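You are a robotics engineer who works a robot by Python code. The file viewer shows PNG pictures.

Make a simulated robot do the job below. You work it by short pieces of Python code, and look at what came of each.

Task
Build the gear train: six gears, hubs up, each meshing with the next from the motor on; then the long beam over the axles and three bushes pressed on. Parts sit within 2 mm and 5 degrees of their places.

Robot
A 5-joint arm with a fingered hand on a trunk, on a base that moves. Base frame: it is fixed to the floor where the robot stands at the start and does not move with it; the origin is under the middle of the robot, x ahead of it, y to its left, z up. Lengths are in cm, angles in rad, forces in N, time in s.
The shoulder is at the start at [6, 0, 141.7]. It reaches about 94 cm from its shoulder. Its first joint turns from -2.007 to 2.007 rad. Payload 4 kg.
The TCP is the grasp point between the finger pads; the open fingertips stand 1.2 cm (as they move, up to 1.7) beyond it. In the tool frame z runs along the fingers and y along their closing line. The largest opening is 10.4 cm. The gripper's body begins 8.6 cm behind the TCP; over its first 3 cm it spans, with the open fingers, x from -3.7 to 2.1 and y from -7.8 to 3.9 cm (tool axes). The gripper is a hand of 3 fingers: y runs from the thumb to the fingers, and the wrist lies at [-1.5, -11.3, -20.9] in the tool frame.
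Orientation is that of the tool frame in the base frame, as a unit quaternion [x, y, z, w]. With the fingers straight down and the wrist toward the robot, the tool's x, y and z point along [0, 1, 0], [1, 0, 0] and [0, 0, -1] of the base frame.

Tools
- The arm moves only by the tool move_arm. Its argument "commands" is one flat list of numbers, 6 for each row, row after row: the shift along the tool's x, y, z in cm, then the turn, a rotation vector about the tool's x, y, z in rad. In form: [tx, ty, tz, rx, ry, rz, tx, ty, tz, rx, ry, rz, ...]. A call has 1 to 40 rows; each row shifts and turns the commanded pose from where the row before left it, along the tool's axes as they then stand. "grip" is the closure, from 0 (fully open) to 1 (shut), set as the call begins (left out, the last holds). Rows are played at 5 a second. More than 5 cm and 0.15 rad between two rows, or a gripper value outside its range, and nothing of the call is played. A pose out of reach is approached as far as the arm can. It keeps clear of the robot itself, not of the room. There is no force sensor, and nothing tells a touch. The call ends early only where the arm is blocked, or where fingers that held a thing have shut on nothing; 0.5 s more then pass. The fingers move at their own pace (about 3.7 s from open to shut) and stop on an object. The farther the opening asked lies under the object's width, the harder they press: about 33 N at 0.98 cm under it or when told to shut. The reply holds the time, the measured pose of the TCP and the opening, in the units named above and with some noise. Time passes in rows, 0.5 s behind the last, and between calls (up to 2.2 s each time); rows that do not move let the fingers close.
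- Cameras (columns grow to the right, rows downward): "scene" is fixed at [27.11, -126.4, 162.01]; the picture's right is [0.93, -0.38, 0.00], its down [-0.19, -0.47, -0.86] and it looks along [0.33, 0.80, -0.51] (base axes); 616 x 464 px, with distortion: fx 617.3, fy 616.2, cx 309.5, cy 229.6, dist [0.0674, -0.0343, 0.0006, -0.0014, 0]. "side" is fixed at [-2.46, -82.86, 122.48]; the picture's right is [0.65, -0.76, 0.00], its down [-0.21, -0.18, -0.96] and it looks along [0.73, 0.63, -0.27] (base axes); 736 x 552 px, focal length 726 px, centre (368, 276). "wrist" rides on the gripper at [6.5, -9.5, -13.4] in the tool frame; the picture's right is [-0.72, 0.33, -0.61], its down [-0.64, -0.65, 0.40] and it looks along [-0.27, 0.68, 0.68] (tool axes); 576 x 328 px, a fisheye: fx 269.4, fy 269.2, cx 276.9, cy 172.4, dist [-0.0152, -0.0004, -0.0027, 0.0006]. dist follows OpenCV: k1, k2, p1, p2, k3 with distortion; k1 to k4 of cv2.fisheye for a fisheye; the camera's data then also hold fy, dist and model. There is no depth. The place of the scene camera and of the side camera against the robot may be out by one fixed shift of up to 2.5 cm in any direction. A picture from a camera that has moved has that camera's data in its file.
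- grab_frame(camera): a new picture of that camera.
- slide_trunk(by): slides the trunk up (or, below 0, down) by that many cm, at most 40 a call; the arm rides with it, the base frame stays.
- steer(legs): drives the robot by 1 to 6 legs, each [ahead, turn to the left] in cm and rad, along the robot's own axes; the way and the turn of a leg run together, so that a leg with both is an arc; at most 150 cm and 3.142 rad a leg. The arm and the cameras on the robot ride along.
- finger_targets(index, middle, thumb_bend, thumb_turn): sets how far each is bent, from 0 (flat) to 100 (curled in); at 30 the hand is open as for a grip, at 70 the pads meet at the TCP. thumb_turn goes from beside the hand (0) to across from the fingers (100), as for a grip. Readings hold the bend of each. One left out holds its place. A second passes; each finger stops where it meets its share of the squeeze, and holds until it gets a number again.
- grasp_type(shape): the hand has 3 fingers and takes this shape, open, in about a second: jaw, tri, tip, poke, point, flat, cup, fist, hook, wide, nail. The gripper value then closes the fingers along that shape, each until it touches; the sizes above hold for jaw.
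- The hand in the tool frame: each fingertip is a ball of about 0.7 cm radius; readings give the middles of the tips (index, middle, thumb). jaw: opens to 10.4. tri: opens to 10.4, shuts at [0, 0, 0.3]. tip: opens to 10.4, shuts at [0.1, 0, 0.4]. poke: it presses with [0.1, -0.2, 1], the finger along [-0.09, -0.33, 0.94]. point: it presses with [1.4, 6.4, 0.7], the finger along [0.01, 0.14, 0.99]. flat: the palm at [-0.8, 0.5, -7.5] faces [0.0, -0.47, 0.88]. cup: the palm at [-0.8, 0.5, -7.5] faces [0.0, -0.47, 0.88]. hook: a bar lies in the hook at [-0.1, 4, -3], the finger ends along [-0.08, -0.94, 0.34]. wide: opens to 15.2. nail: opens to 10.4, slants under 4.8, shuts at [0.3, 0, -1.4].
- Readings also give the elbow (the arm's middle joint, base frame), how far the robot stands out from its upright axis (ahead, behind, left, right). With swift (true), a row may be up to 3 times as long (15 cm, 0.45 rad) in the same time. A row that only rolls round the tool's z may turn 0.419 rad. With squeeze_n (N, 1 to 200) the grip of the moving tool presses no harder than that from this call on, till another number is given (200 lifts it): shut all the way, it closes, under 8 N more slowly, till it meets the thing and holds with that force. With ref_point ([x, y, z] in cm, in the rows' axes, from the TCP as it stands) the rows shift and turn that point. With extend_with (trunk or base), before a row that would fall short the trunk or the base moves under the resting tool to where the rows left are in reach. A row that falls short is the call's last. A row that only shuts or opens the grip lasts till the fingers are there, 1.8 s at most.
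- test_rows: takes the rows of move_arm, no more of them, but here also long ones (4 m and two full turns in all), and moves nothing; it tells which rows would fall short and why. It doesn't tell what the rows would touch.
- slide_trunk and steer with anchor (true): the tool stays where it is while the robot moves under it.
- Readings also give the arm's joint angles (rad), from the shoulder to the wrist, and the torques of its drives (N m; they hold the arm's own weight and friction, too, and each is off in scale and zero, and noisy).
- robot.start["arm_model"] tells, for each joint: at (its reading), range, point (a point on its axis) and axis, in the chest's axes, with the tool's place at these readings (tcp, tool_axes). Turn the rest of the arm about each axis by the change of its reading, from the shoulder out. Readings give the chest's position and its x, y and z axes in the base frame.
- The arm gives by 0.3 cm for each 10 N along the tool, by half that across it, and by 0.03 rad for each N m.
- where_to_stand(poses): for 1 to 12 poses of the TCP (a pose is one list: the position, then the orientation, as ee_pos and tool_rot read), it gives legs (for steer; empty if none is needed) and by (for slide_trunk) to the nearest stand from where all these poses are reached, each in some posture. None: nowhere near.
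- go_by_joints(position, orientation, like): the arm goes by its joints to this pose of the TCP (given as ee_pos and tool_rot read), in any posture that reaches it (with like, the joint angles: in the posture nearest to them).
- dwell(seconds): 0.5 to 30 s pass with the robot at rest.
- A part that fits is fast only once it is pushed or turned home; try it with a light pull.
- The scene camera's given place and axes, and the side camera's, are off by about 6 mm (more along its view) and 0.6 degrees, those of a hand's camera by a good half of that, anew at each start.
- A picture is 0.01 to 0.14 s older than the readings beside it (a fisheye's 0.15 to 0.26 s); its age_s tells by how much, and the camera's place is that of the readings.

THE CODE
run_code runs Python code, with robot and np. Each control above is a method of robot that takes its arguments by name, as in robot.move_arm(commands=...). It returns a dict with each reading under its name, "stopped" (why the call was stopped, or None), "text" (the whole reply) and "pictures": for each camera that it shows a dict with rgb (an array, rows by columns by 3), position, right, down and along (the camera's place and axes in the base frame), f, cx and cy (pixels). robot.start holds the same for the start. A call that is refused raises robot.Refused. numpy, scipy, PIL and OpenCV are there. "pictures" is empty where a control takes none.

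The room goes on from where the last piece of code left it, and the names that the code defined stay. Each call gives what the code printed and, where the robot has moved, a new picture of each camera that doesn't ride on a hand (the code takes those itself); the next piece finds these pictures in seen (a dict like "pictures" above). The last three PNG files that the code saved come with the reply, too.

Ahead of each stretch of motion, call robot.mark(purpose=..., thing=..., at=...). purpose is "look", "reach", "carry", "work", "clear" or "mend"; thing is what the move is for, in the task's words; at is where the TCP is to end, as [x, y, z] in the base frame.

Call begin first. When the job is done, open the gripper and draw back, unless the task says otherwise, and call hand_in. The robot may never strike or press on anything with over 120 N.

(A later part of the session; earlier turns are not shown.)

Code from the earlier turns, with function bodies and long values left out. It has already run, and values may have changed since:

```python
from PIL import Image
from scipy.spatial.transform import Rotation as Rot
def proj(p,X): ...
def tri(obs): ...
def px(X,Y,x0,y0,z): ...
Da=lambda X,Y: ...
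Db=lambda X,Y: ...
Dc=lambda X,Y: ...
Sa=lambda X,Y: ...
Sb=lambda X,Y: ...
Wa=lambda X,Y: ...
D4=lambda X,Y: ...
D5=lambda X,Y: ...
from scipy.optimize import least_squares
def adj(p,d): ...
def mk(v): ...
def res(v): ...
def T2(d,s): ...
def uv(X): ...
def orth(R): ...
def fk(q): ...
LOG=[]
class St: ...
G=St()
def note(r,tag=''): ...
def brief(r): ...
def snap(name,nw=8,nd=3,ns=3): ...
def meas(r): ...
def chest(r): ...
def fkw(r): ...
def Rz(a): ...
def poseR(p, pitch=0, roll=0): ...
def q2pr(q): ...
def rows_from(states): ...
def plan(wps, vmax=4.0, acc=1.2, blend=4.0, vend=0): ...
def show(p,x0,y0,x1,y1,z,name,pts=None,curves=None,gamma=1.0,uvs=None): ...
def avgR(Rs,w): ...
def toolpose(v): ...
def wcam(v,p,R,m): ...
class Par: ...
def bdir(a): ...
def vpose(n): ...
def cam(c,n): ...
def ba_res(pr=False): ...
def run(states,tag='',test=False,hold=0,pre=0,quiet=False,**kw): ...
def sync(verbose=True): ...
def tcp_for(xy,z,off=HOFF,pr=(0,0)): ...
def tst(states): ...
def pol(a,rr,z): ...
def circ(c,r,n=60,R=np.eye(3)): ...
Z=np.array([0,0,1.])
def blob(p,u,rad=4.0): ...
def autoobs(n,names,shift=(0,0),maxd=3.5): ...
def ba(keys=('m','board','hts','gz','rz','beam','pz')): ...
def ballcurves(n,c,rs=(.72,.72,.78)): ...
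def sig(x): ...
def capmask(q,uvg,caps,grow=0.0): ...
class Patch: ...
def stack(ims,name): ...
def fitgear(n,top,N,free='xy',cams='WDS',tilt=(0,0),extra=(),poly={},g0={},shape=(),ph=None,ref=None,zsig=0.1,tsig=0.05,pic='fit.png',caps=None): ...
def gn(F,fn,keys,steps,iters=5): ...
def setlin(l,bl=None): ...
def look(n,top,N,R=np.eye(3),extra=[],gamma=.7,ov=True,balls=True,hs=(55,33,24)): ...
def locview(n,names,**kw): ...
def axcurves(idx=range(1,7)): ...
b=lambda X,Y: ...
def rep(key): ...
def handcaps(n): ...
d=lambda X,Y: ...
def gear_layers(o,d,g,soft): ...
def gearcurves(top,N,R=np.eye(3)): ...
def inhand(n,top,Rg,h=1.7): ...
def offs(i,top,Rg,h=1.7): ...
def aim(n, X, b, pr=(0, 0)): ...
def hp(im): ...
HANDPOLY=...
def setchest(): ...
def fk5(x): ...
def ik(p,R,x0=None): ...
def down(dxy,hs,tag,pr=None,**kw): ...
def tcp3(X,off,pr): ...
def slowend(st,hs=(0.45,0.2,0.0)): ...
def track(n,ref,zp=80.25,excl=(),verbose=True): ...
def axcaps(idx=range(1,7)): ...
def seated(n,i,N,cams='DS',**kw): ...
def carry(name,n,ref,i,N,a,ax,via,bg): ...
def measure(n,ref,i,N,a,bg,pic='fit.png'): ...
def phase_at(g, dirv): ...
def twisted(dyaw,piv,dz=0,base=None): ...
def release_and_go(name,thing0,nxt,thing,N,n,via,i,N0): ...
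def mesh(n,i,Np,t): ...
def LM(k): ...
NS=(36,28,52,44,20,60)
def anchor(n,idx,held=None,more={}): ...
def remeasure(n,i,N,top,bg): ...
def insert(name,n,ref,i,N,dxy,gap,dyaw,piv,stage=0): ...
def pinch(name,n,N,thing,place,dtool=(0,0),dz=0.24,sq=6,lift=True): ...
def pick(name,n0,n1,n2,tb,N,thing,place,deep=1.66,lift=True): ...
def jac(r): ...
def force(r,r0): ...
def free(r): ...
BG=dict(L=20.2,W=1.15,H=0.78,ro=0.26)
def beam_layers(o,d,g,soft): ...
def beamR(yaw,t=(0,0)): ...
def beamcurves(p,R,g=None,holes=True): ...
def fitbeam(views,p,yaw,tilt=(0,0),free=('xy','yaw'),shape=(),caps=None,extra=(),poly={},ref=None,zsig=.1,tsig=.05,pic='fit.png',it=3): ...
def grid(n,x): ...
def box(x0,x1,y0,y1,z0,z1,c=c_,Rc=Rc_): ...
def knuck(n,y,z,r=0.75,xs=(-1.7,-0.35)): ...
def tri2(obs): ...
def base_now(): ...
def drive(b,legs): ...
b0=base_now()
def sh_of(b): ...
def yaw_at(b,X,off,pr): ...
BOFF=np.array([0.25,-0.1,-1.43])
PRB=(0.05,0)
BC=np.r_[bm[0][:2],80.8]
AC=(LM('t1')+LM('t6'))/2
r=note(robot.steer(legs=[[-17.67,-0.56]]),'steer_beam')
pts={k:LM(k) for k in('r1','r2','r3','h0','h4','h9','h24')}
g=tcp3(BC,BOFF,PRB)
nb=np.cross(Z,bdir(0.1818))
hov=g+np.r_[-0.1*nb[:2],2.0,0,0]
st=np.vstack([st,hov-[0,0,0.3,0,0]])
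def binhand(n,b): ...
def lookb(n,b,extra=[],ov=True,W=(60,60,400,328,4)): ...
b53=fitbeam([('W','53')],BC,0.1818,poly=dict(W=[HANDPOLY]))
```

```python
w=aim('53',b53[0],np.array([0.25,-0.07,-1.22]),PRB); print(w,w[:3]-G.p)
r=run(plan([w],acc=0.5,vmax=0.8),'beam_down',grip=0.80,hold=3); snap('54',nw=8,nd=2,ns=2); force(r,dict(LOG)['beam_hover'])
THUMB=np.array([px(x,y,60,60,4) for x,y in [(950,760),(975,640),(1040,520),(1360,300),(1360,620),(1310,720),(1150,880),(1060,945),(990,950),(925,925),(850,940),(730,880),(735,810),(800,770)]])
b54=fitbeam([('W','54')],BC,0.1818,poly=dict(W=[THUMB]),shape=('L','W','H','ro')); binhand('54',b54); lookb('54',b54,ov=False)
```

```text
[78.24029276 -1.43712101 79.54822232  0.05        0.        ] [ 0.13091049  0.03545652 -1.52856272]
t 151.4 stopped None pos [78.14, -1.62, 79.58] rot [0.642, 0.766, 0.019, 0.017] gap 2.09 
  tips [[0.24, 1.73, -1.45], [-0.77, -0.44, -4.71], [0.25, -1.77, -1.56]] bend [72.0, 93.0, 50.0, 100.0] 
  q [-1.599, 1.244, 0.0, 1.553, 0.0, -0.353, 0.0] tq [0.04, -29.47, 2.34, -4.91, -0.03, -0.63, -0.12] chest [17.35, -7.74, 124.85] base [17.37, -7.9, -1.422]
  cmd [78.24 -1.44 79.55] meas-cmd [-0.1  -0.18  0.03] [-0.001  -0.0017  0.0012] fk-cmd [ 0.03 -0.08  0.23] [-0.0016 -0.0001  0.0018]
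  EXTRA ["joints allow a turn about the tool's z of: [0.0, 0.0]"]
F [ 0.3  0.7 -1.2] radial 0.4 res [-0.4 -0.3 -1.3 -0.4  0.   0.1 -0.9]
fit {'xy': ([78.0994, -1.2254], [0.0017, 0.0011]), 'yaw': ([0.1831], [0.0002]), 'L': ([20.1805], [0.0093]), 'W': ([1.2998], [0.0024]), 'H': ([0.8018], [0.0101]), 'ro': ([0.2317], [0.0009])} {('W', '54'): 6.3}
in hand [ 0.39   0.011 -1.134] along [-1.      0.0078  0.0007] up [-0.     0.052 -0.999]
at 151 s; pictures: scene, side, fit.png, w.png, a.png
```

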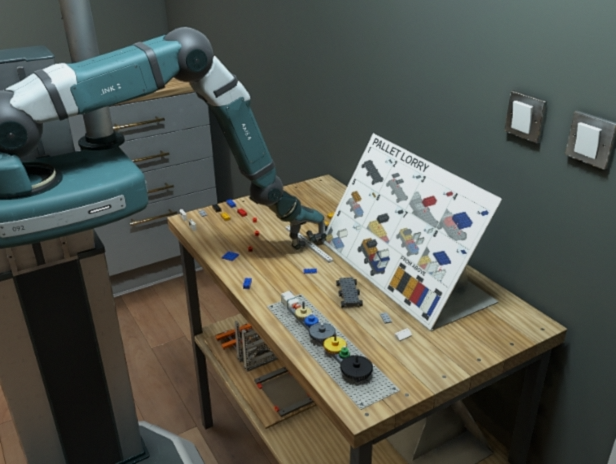

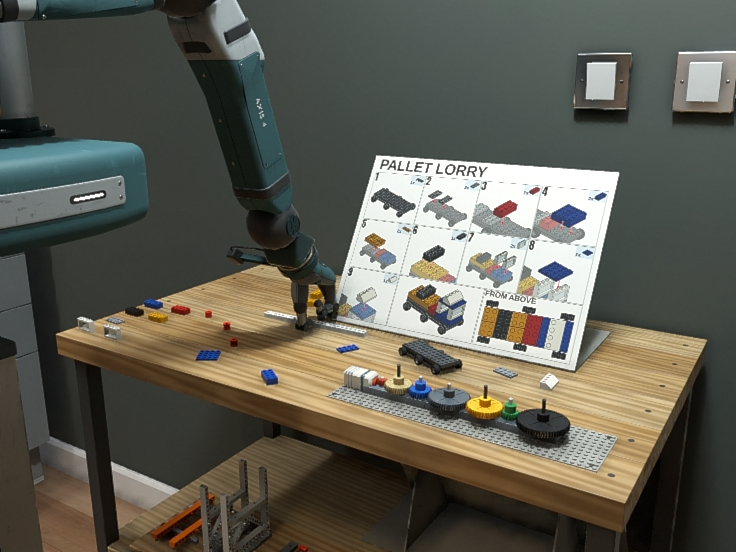

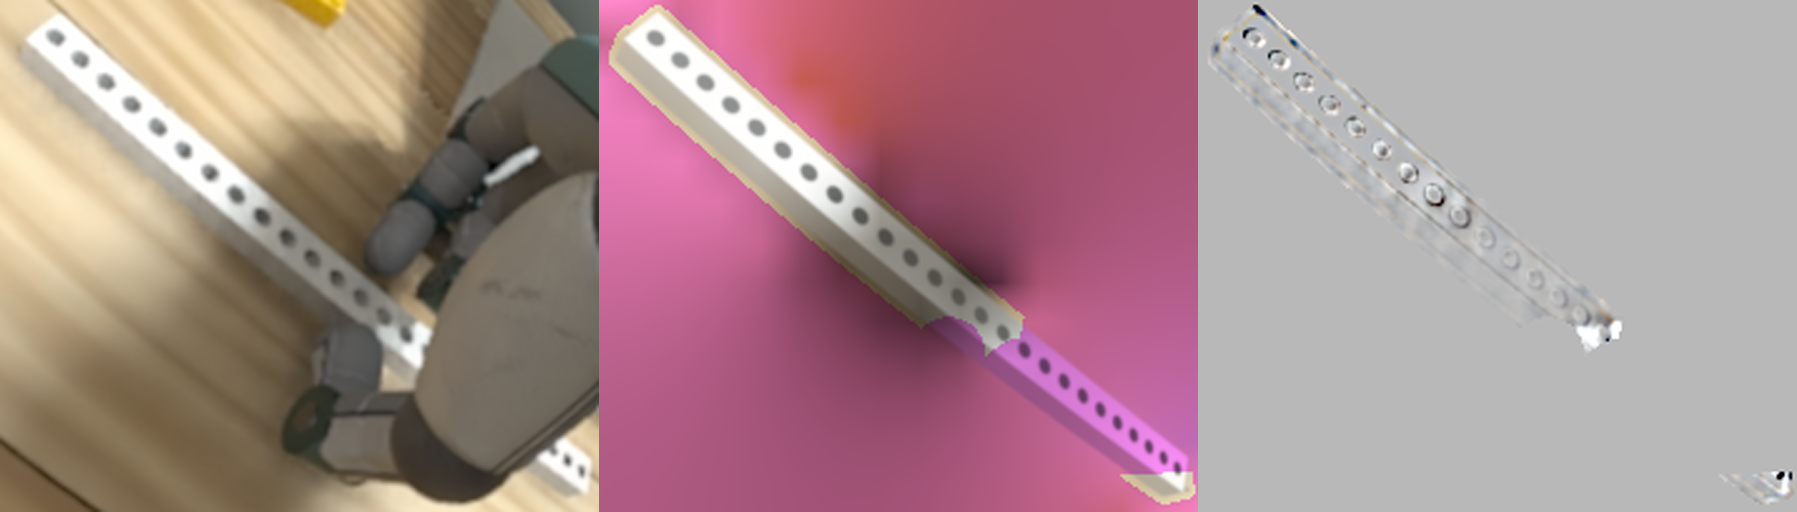

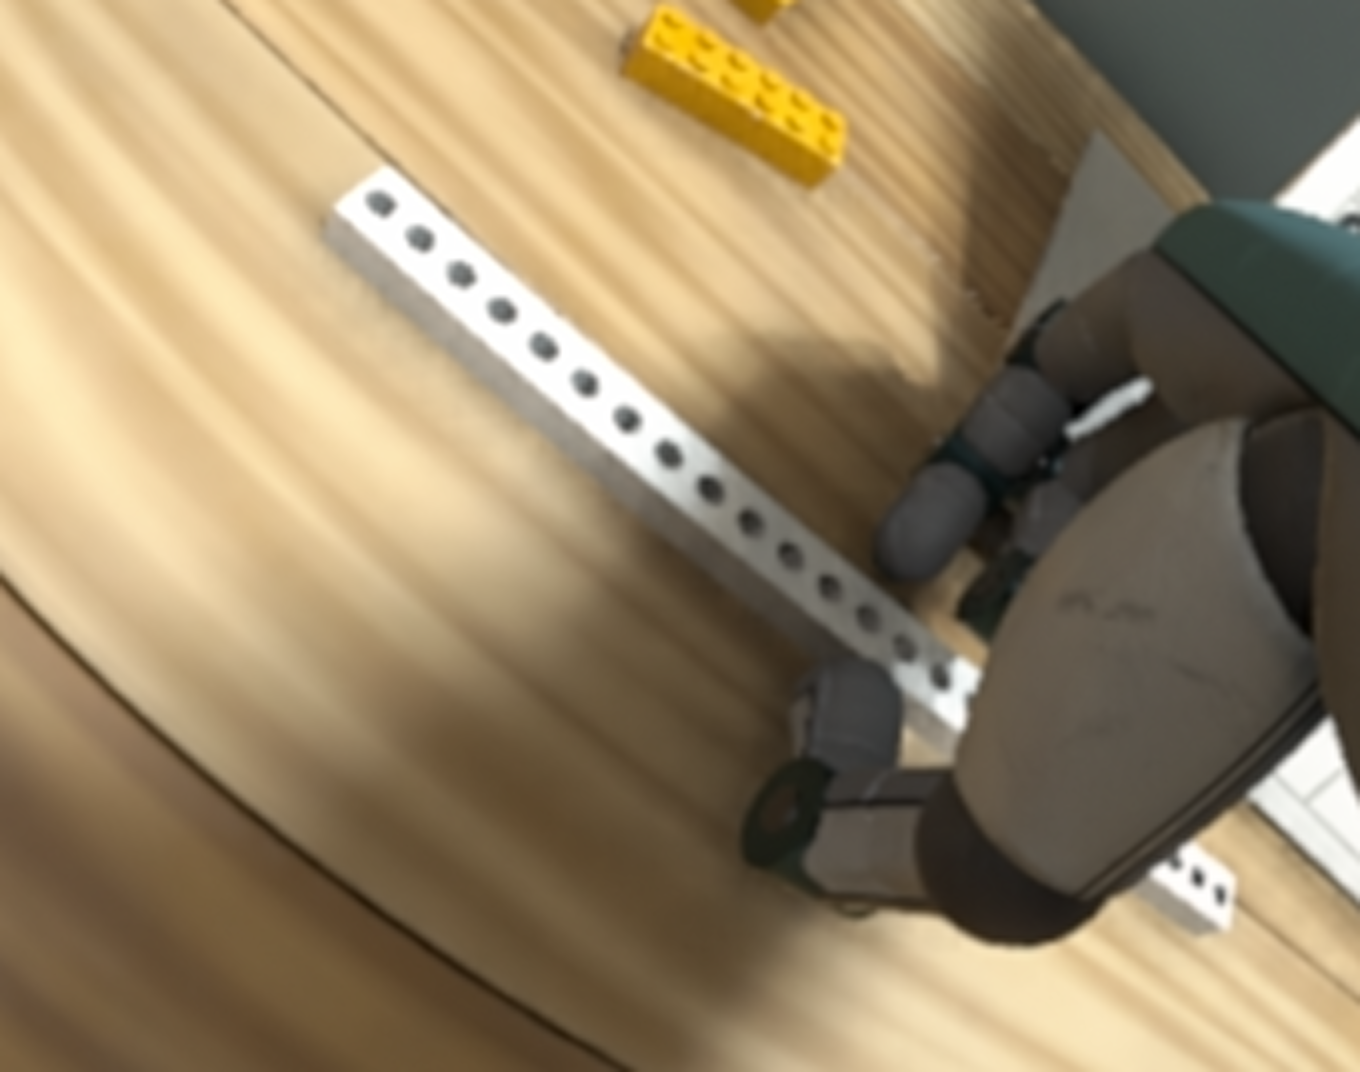

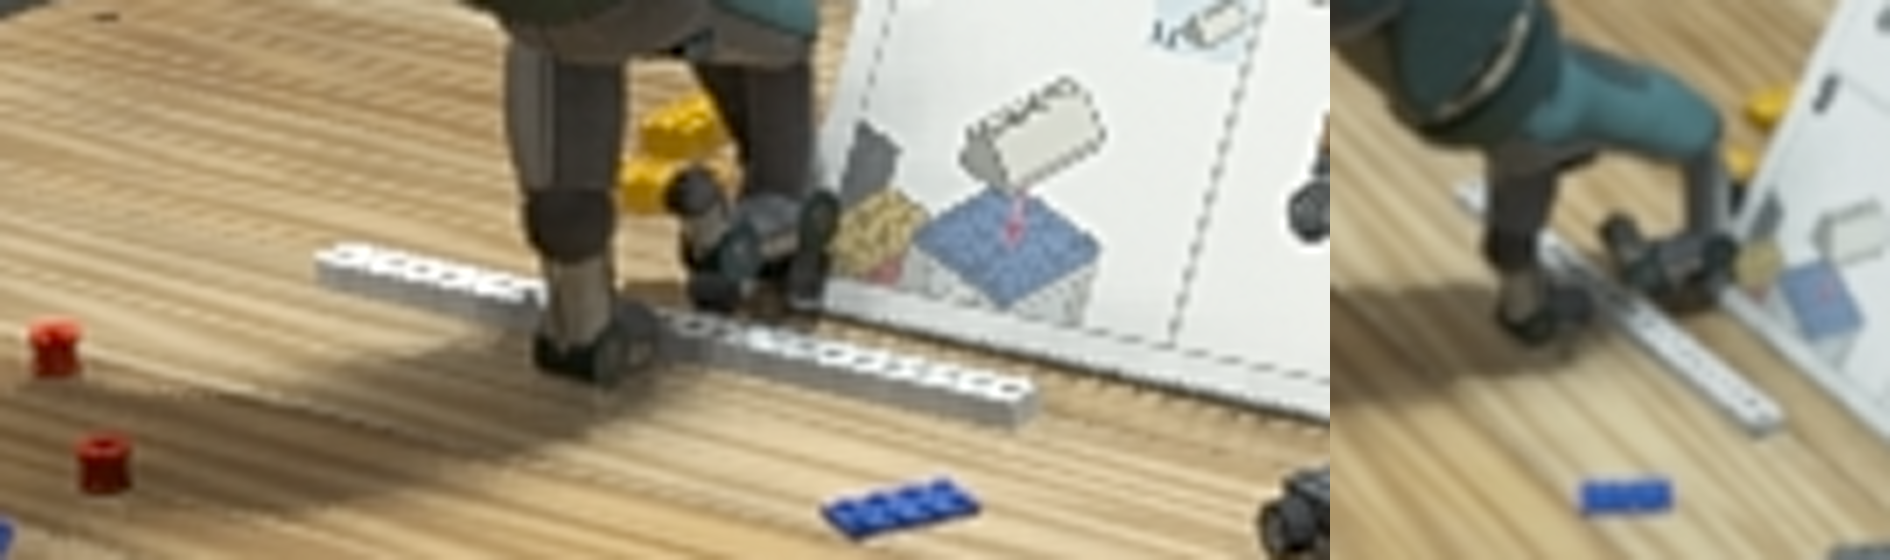

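```python
BG.update(L=20.18,W=1.30,H=0.8,ro=0.232)
d=G.R@[0.10,0.06,0]
r=down(d[:2],(0.18,0.38),'beam_close',grip=1.0,squeeze_n=7,hold=7); force(r,dict(LOG)['beam_down'])
assert 0.55<r['finger_gap']<1.3
robot.mark(purpose='carry',thing='long beam',at=[float(AC[0]),float(AC[1]),82.6])
r=down((0,0),(-0.4,-1.0,-1.5),'beam_lift',hold=2); snap('55',nw=8)
def tipcaps(n): return [c for i,c in enumerate(handcaps(n)) if i in (0,1,2,3,6,7)]
p,R=vpose('55'); c0=p+R@[0.3,-0.1,-1.45]
b55=fitbeam([('W','55')],c0,0.1818,free=('xy','z','yaw','rl','pt'),poly=dict(W=[THUMB]),caps=tipcaps('55'),zsig=.3,tsig=.2,it=5); binhand('55',b55); lookb('55',b55)
```

```text
t 153.4 stopped None pos [78.26, -1.45, 79.29] rot [0.642, 0.766, 0.02, 0.015] gap 0.9 
  tips [[0.36, 1.0, -1.42], [-0.78, -0.28, -5.71], [0.28, -1.35, -1.58]] bend [74.0, 100.0, 50.0, 100.0] 
  q [-1.6, 1.253, 0.0, 1.545, 0.0, -0.353, 0.003] tq [-0.16, -26.33, 2.4, -3.92, -0.03, -0.19, -0.12] chest [17.33, -7.75, 124.85] base [17.37, -7.9, -1.422]
  cmd [78.28 -1.33 79.17] meas-cmd [-0.02 -0.12  0.12] [0.0001 0.0026 0.003 ] fk-cmd [-0.02 -0.12  0.3 ] [-0.0008  0.0017  0.0048]
  EXTRA ["joints allow a turn about the tool's z of: [0.0, 0.0]"]
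F [-1.4 -0.8  5.9] radial -1.5 res [ 0.6  0.3  0.4  0.4  0.  -0.   1.2]
t 154.5 stopped None pos [78.36, -1.34, 80.61] rot [0.641, 0.767, 0.02, 0.014] gap 0.81 
  tips [[0.36, 1.0, -1.42], [-0.85, -0.13, -5.89], [0.28, -1.35, -1.58]] bend [74.0, 100.0, 50.0, 100.0] 
  q [-1.602, 1.216, 0.0, 1.567, 0.0, -0.339, 0.003] tq [-0.2, -28.63, 2.46, -5.36, -0.03, -0.58, -0.09] chest [17.36, -7.75, 124.85] base [17.37, -7.9, -1.422]
  cmd [78.28 -1.33 80.67] meas-cmd [ 0.08 -0.01 -0.06] [0.0013 0.0042 0.0002] fk-cmd [0.19 0.03 0.26] [-0.0015  0.0019  0.0029]
  EXTRA ["joints allow a turn about the tool's z of: [0.0, 0.0]"]
fit {'xy': ([78.2032, -1.0441], [0.0031, 0.0012]), 'z': ([82.2152], [0.0035]), 'yaw': ([0.1898], [0.0004]), 'rl': ([0.0068], [0.0022]), 'pt': ([-0.0212], [0.0004])} {('W', '55'): 6.7}
in hand [ 0.319 -0.064 -1.484] along [-0.9996  0.0146 -0.0228] up [ 0.023  0.043 -0.999]
at 155 s; pictures: scene, side, fit.png, w.png, a.png
```

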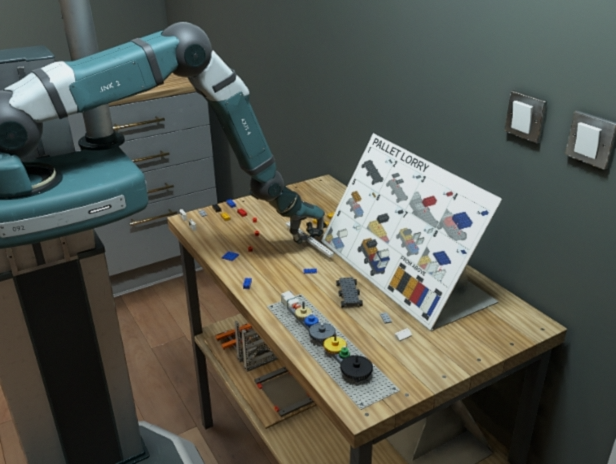

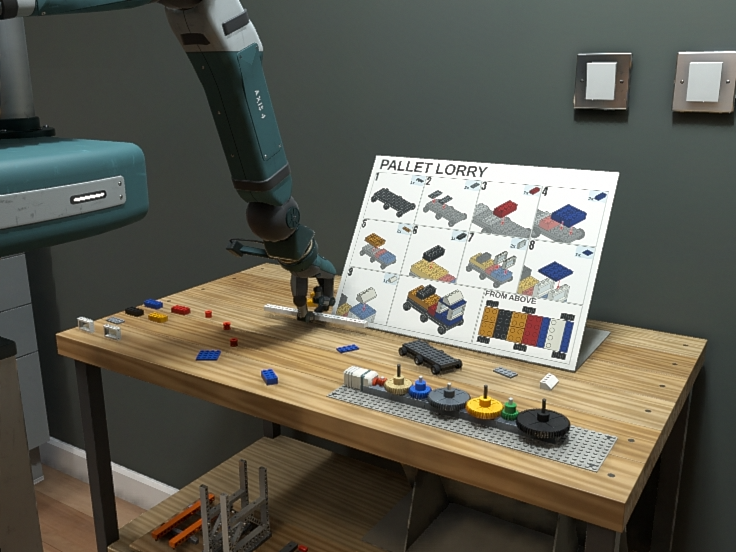

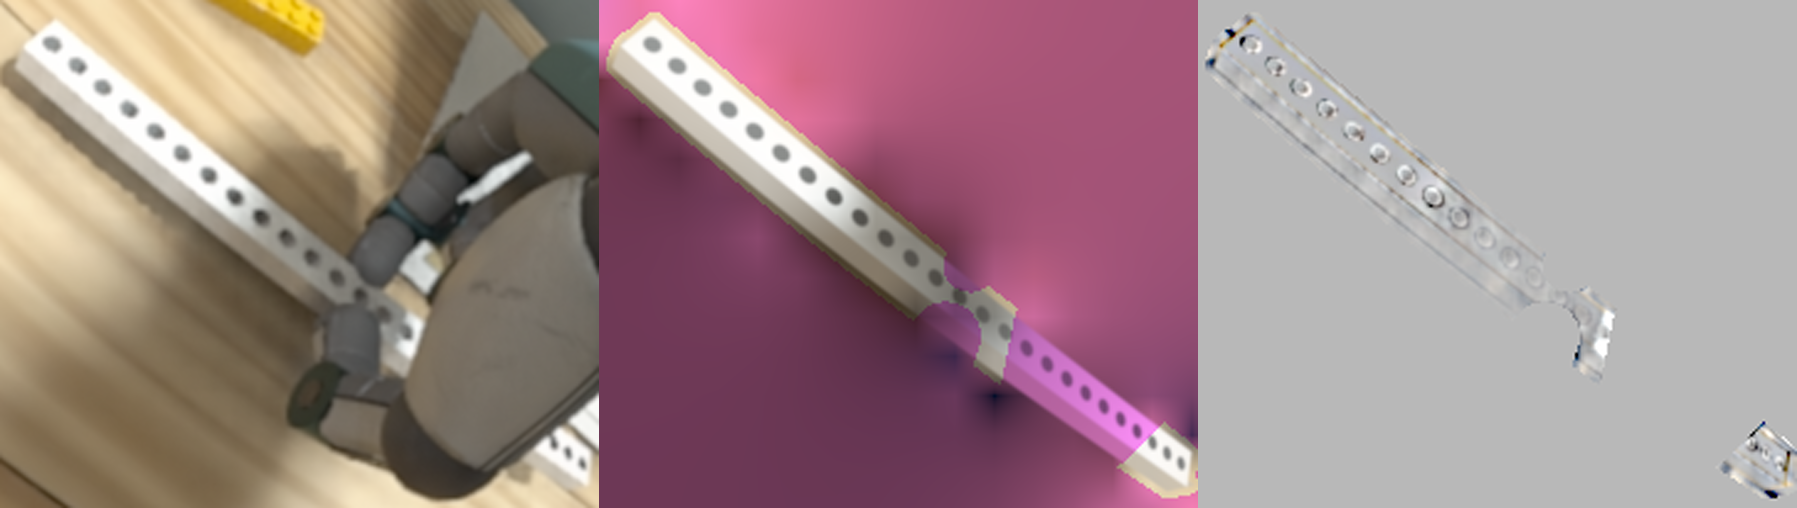

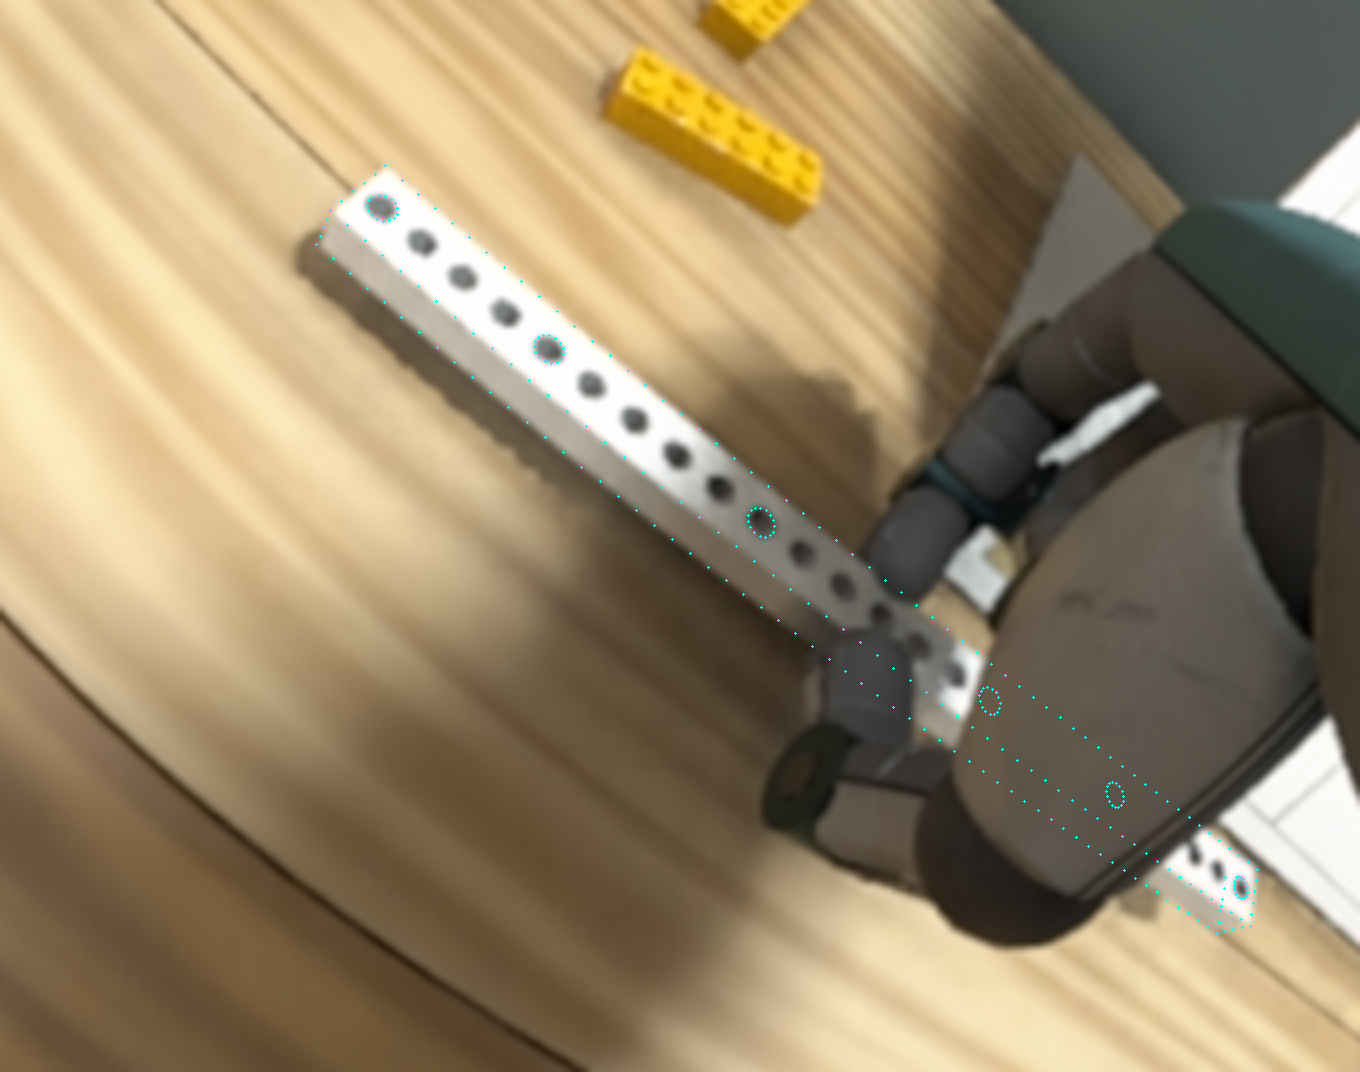

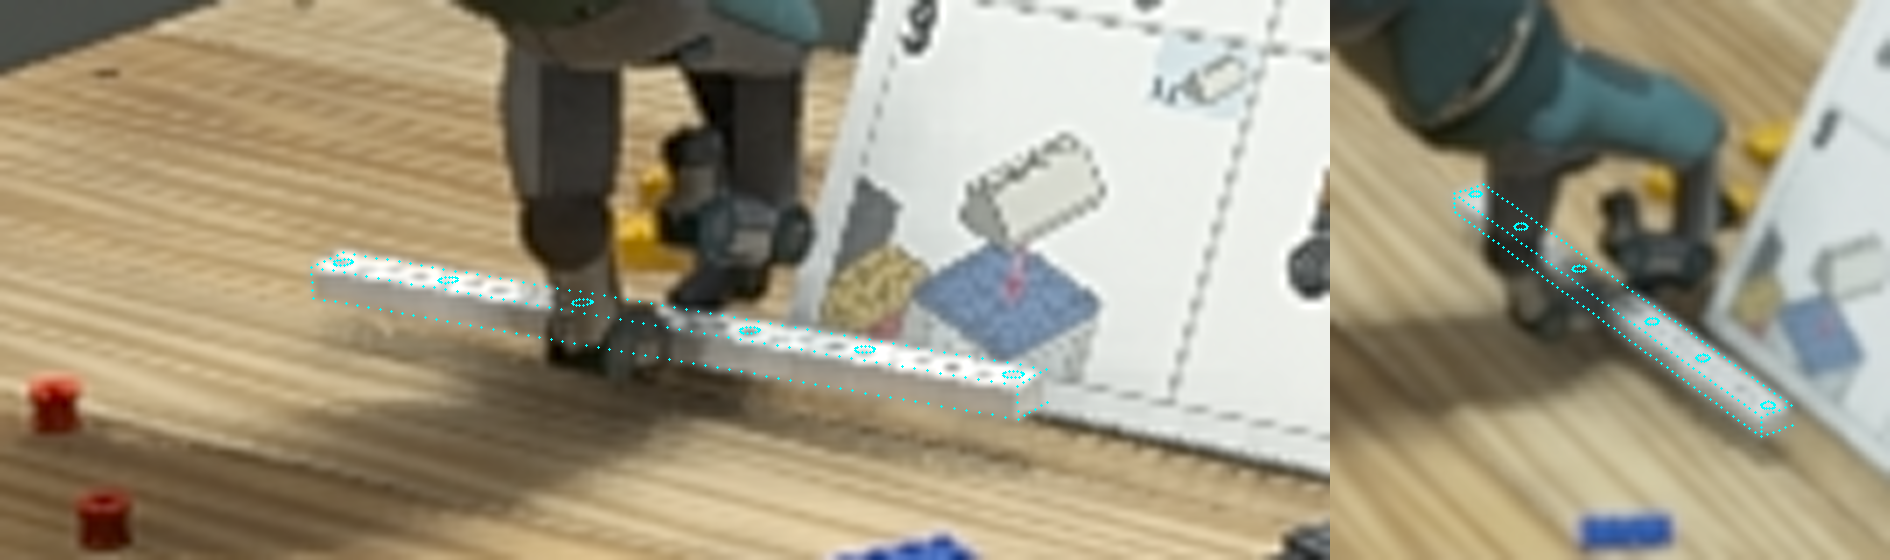

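```python
b=fitbeam([('W','55'),('D','55'),('S','55')],b55[0],b55[1],b55[2],free=('xy','z','yaw','rl','pt'),poly=dict(W=[THUMB]),zsig=.3,tsig=.2,pic=None); binhand('55',b)
st=plan([np.r_[G.p-1.5*nb+Z*3,PRB],np.r_[(G.p-17.0*nb)[:2],87.3,PRB]],blend=3,acc=0.7,vmax=3)
run(st,'beam_back',hold=2); snap('56',nw=8)
def held(n,a,M):
    p,R=vpose(n); Rb=R@M; yaw=np.arctan2(Rb[0,0],-Rb[1,0]); t=Rot.from_matrix(beamR(yaw).T@Rb).as_rotvec(); return p+R@a,yaw,(t[0],t[1])
aB,MB=binhand('55',b55)
b56=fitbeam([('W','56')],*held('56',aB,MB),free=('xy','z','yaw','rl','pt'),poly=dict(W=[THUMB]),caps=tipcaps('56'),zsig=.3,tsig=.2,it=5,pic=None); binhand('56',b56); lookb('56',b56)
b=fitbeam([('W','56'),('D','56'),('S','56')],*b56[:3],free=('xy','z','yaw','rl','pt'),poly=dict(W=[THUMB]),zsig=.3,tsig=.2,pic=None); binhand('56',b)
```

```text
fit {'xy': ([78.219, -1.0424], [0.0034, 0.0012]), 'z': ([82.1914], [0.0036]), 'yaw': ([0.1912], [0.0005]), 'rl': ([0.0077], [0.0021]), 'pt': ([-0.0188], [0.0005])} {('W', '55'): 6.1, ('D', '55'): 13.9, ('S', '55'): 12.2}
in hand [ 0.318 -0.049 -1.459] along [-0.9997  0.0159 -0.0203] up [ 0.021  0.042 -0.999]
t 157.2 stopped None pos [61.35, -4.38, 87.52] rot [0.641, 0.767, 0.02, 0.014] gap 0.81 
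  tips [[0.36, 1.0, -1.42], [-0.85, -0.13, -5.89], [0.28, -1.35, -1.58]] bend [74.0, 100.0, 50.0, 100.0] 
  q [-1.602, 0.887, 0.0, 2.272, 0.0, -0.714, 0.003] tq [-0.37, -21.5, 2.34, -2.32, -0.05, -0.45, -0.07] chest [17.35, -7.75, 124.85] base [17.37, -7.9, -1.422]
  cmd [61.56 -4.4  87.3 ] meas-cmd [-0.21  0.02  0.22] [ 0.0013  0.0042 -0.001 ] fk-cmd [-0.12  0.04  0.25] [-0.0005  0.0019  0.0017]
  EXTRA ["joints allow a turn about the tool's z of: [0.0, 0.0]"]
in hand [ 0.319 -0.064 -1.484] along [-0.9996  0.0146 -0.0228] up [ 0.023  0.043 -0.999]
fit {'xy': ([61.2476, -4.098], [0.0033, 0.0014]), 'z': ([88.9745], [0.0037]), 'yaw': ([0.1901], [0.0004]), 'rl': ([0.0055], [0.0022]), 'pt': ([-0.0228], [0.0004])} {('W', '56'): 7.3}
in hand [ 0.322 -0.047 -1.469] along [-0.9996  0.0156 -0.0251] up [ 0.026  0.044 -0.999]
fit {'xy': ([61.2906, -4.0933], [0.0029, 0.0012]), 'z': ([88.9148], [0.003]), 'yaw': ([0.1938], [0.0004]), 'rl': ([0.0056], [0.002]), 'pt': ([-0.0173], [0.0004])} {('W', '56'): 6.7, ('D', '56'): 11.8, ('S', '56'): 14.5}
in hand [ 0.319 -0.007 -1.407] along [-0.9996  0.0191 -0.0193] up [ 0.02   0.044 -0.999]
at 157 s; pictures: scene, side, w.png, a.png
```

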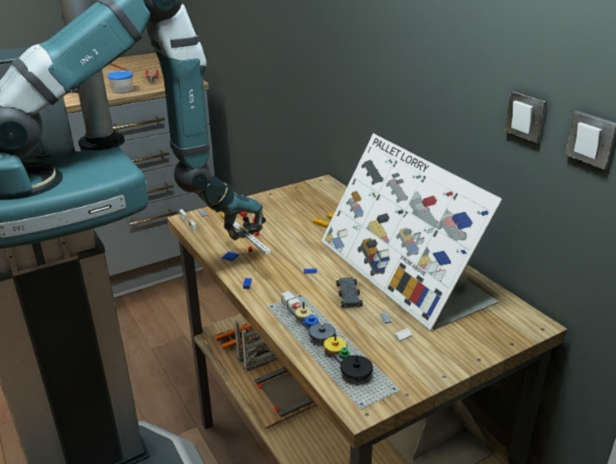

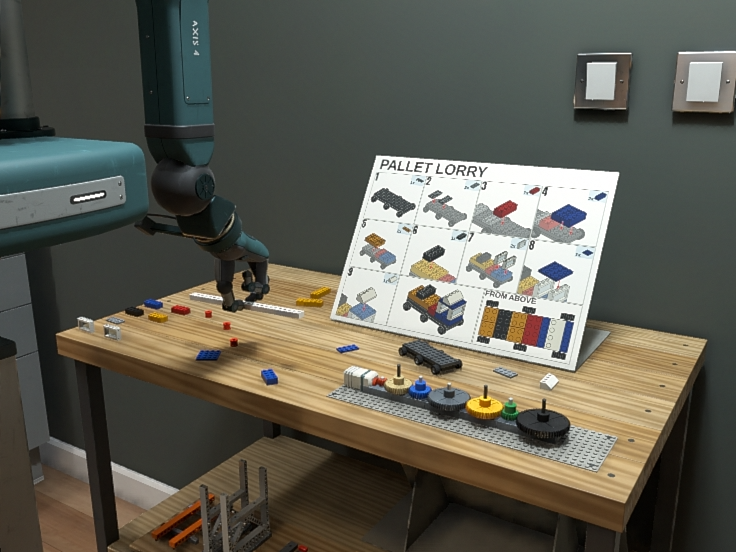

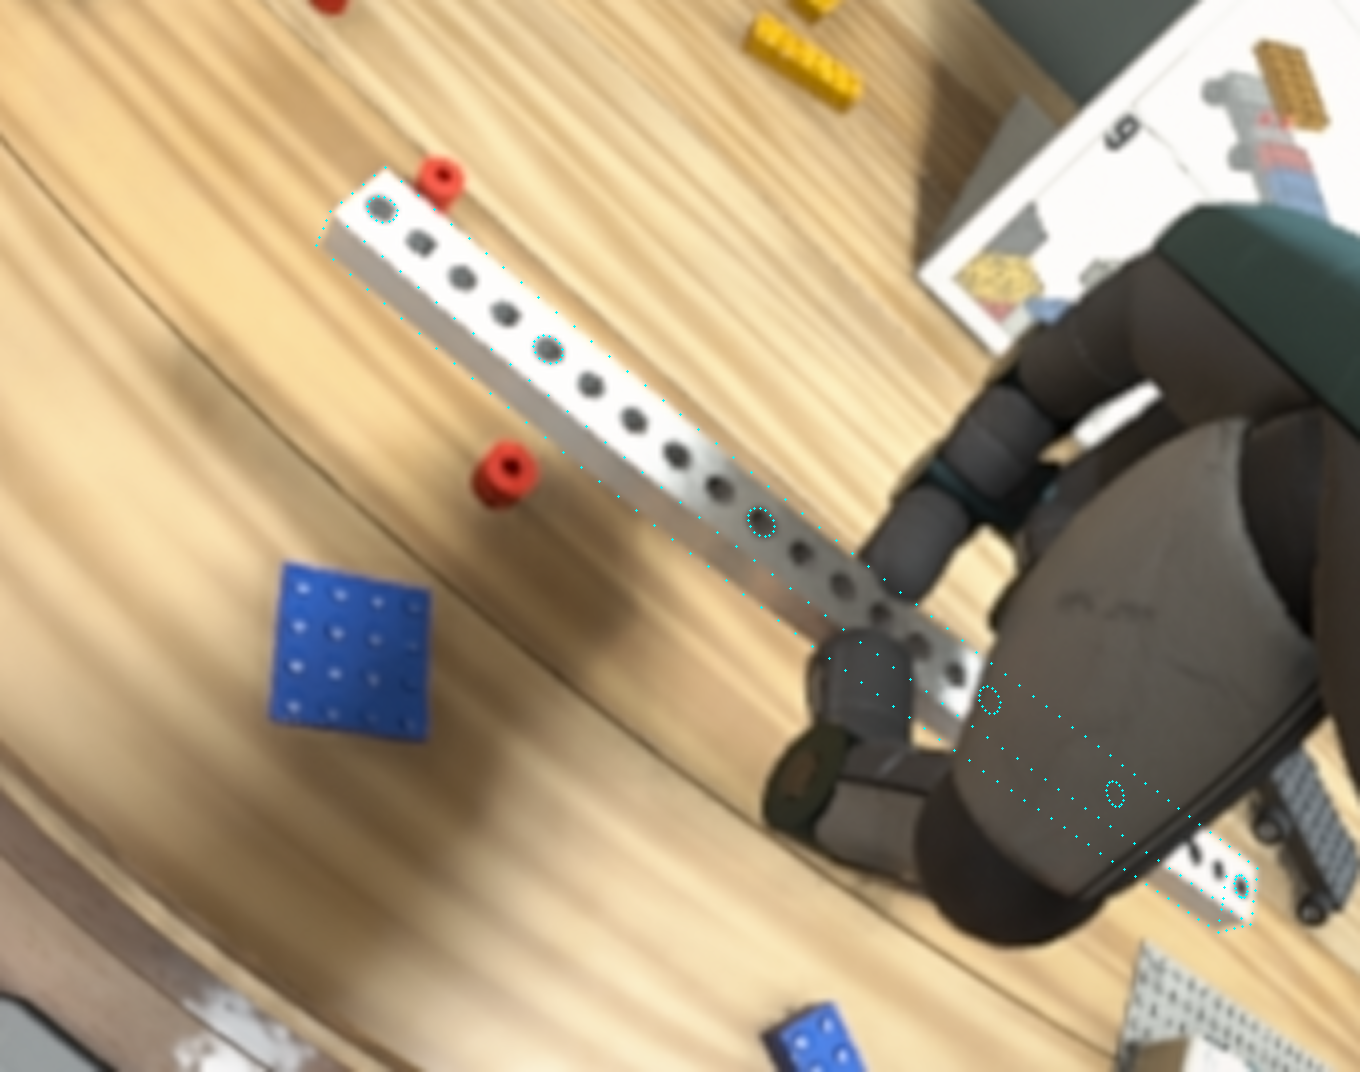

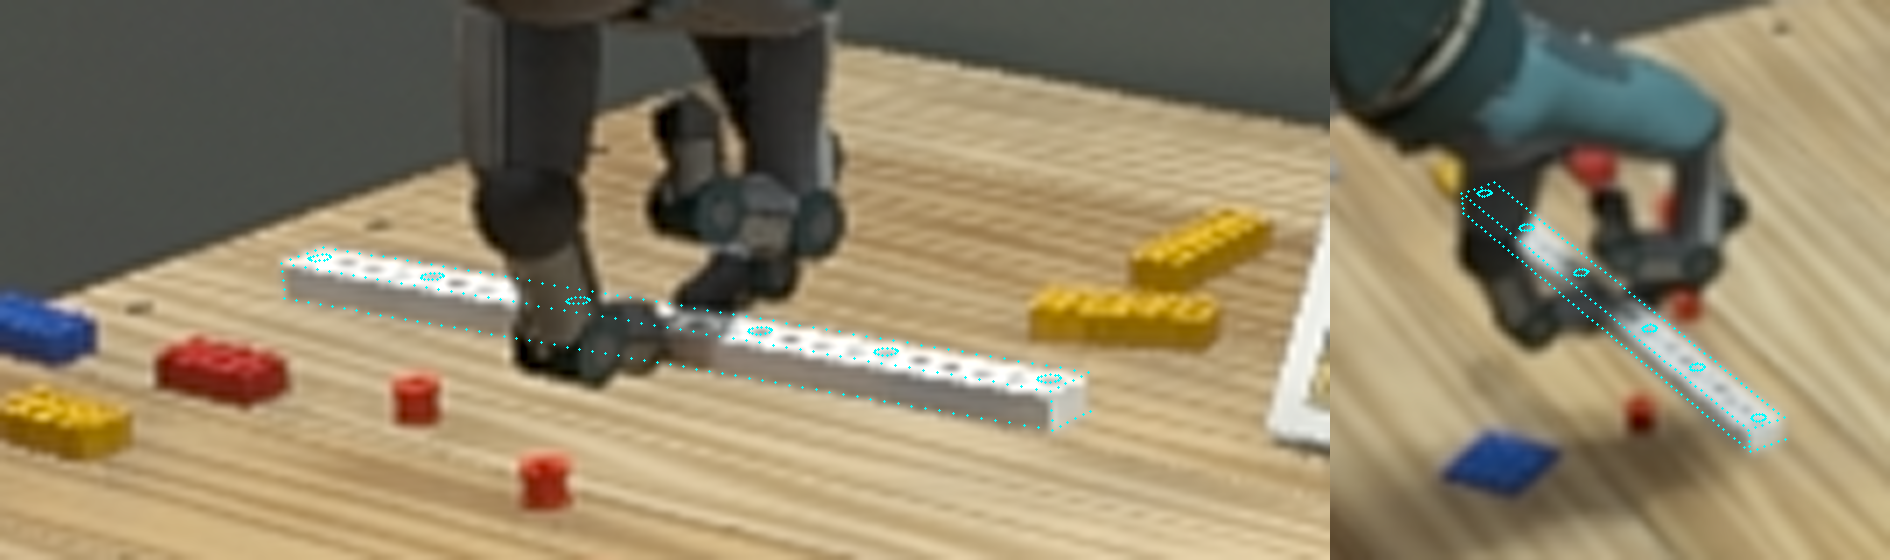

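```python
aB=np.array([0.32,-0.05,-1.47]); MB=avgR([binhand('55',b55)[1],binhand('56',b56)[1],binhand('56',b)[1]],None)
def beam_at(b_,pr,dR=Rot.from_rotvec([0,0.002,0.0015]).as_matrix()):
    s0=G.sh.copy(); G.sh=s0+sh_of(b_)-sh_of(base_now()); w=tcp3(AC,aB,pr); Rb=poseR(w[:3],*pr)@dR@MB; G.sh=s0
    return np.arctan2(Rb[0,0],-Rb[1,0]),Rb[2,0],w
b1=base_now(); s2=least_squares(lambda x:[beam_at(drive(b1,[(x[0],0)]),(0.044,0.03))[0]-0.1509],[30.]).x[0]; print(s2,beam_at(drive(b1,[(s2,0)]),(0.044,0.03)),drive(b1,[(s2,0)]))
r=note(robot.steer(legs=[[float(s2*0.99),0.0]]),'steer_axles'); brief(r)
G.log0=len(LOG)-1; setchest(); sync(); print(G.sh,beam_at(base_now(),(0.044,0.03)))
snap('57',nw=8)
b57=fitbeam([('W','57')],*held('57',aB,MB),free=('xy','z','yaw','rl','pt'),poly=dict(W=[THUMB]),caps=tipcaps('57'),zsig=.3,tsig=.2,it=4,pic=None); binhand('57',b57); lookb('57',b57,axcurves())
```

```text
in hand [ 0.319 -0.064 -1.484] along [-0.9996  0.0146 -0.0228] up [ 0.023  0.043 -0.999]
in hand [ 0.322 -0.047 -1.469] along [-0.9996  0.0156 -0.0251] up [ 0.026  0.044 -0.999]
in hand [ 0.319 -0.007 -1.407] along [-0.9996  0.0191 -0.0193] up [ 0.02   0.044 -0.999]
34.50404394862305 (np.float64(0.15089999561385944), np.float64(0.0019421161523889144), array([ 66.87554543, -39.16472783,  83.31009544,   0.044     ,   0.03      ])) [ 22.48515093 -42.02278242  -1.422     ]
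t 159.5 stopped None pos [66.36, -37.91, 87.38] rot [0.642, 0.766, 0.02, 0.015] gap 0.81 
  tips [[0.36, 1.0, -1.42], [-0.85, -0.13, -5.89], [0.21, -1.37, -1.59]] bend [74.0, 100.0, 50.0, 100.0] 
  q [-1.602, 0.887, 0.0, 2.272, 0.0, -0.712, 0.003] tq [0.52, -22.04, 2.37, -2.16, -0.03, -0.55, -0.13] chest [22.27, -41.24, 124.77] base [22.28, -41.35, -1.425]
sync [ 66.312 -38.014  87.391] change [  4.75  -33.612   0.091] [0.0007 0.002  0.0025] pr [0.0493 0.0011] infeasible [ 0.      0.0015 -0.001 ] rms 0.047
[ 23.14002733 -47.17658166] (np.float64(0.13564148262013134), np.float64(0.0019421161523889125), array([ 66.87135262, -39.16703122,  83.31009544,   0.044     ,   0.03      ]))
fit {'xy': ([66.1424, -37.656], [0.0031, 0.0012]), 'z': ([88.889], [0.0034]), 'yaw': ([0.1919], [0.0004]), 'rl': ([-0.0001], [0.0021]), 'pt': ([-0.0213], [0.0004])} {('W', '57'): 8.1}
in hand [ 0.32  -0.076 -1.503] along [-0.9996  0.0183 -0.0218] up [ 0.023  0.049 -0.999]
at 159 s; pictures: scene, side, w.png, a.png
```

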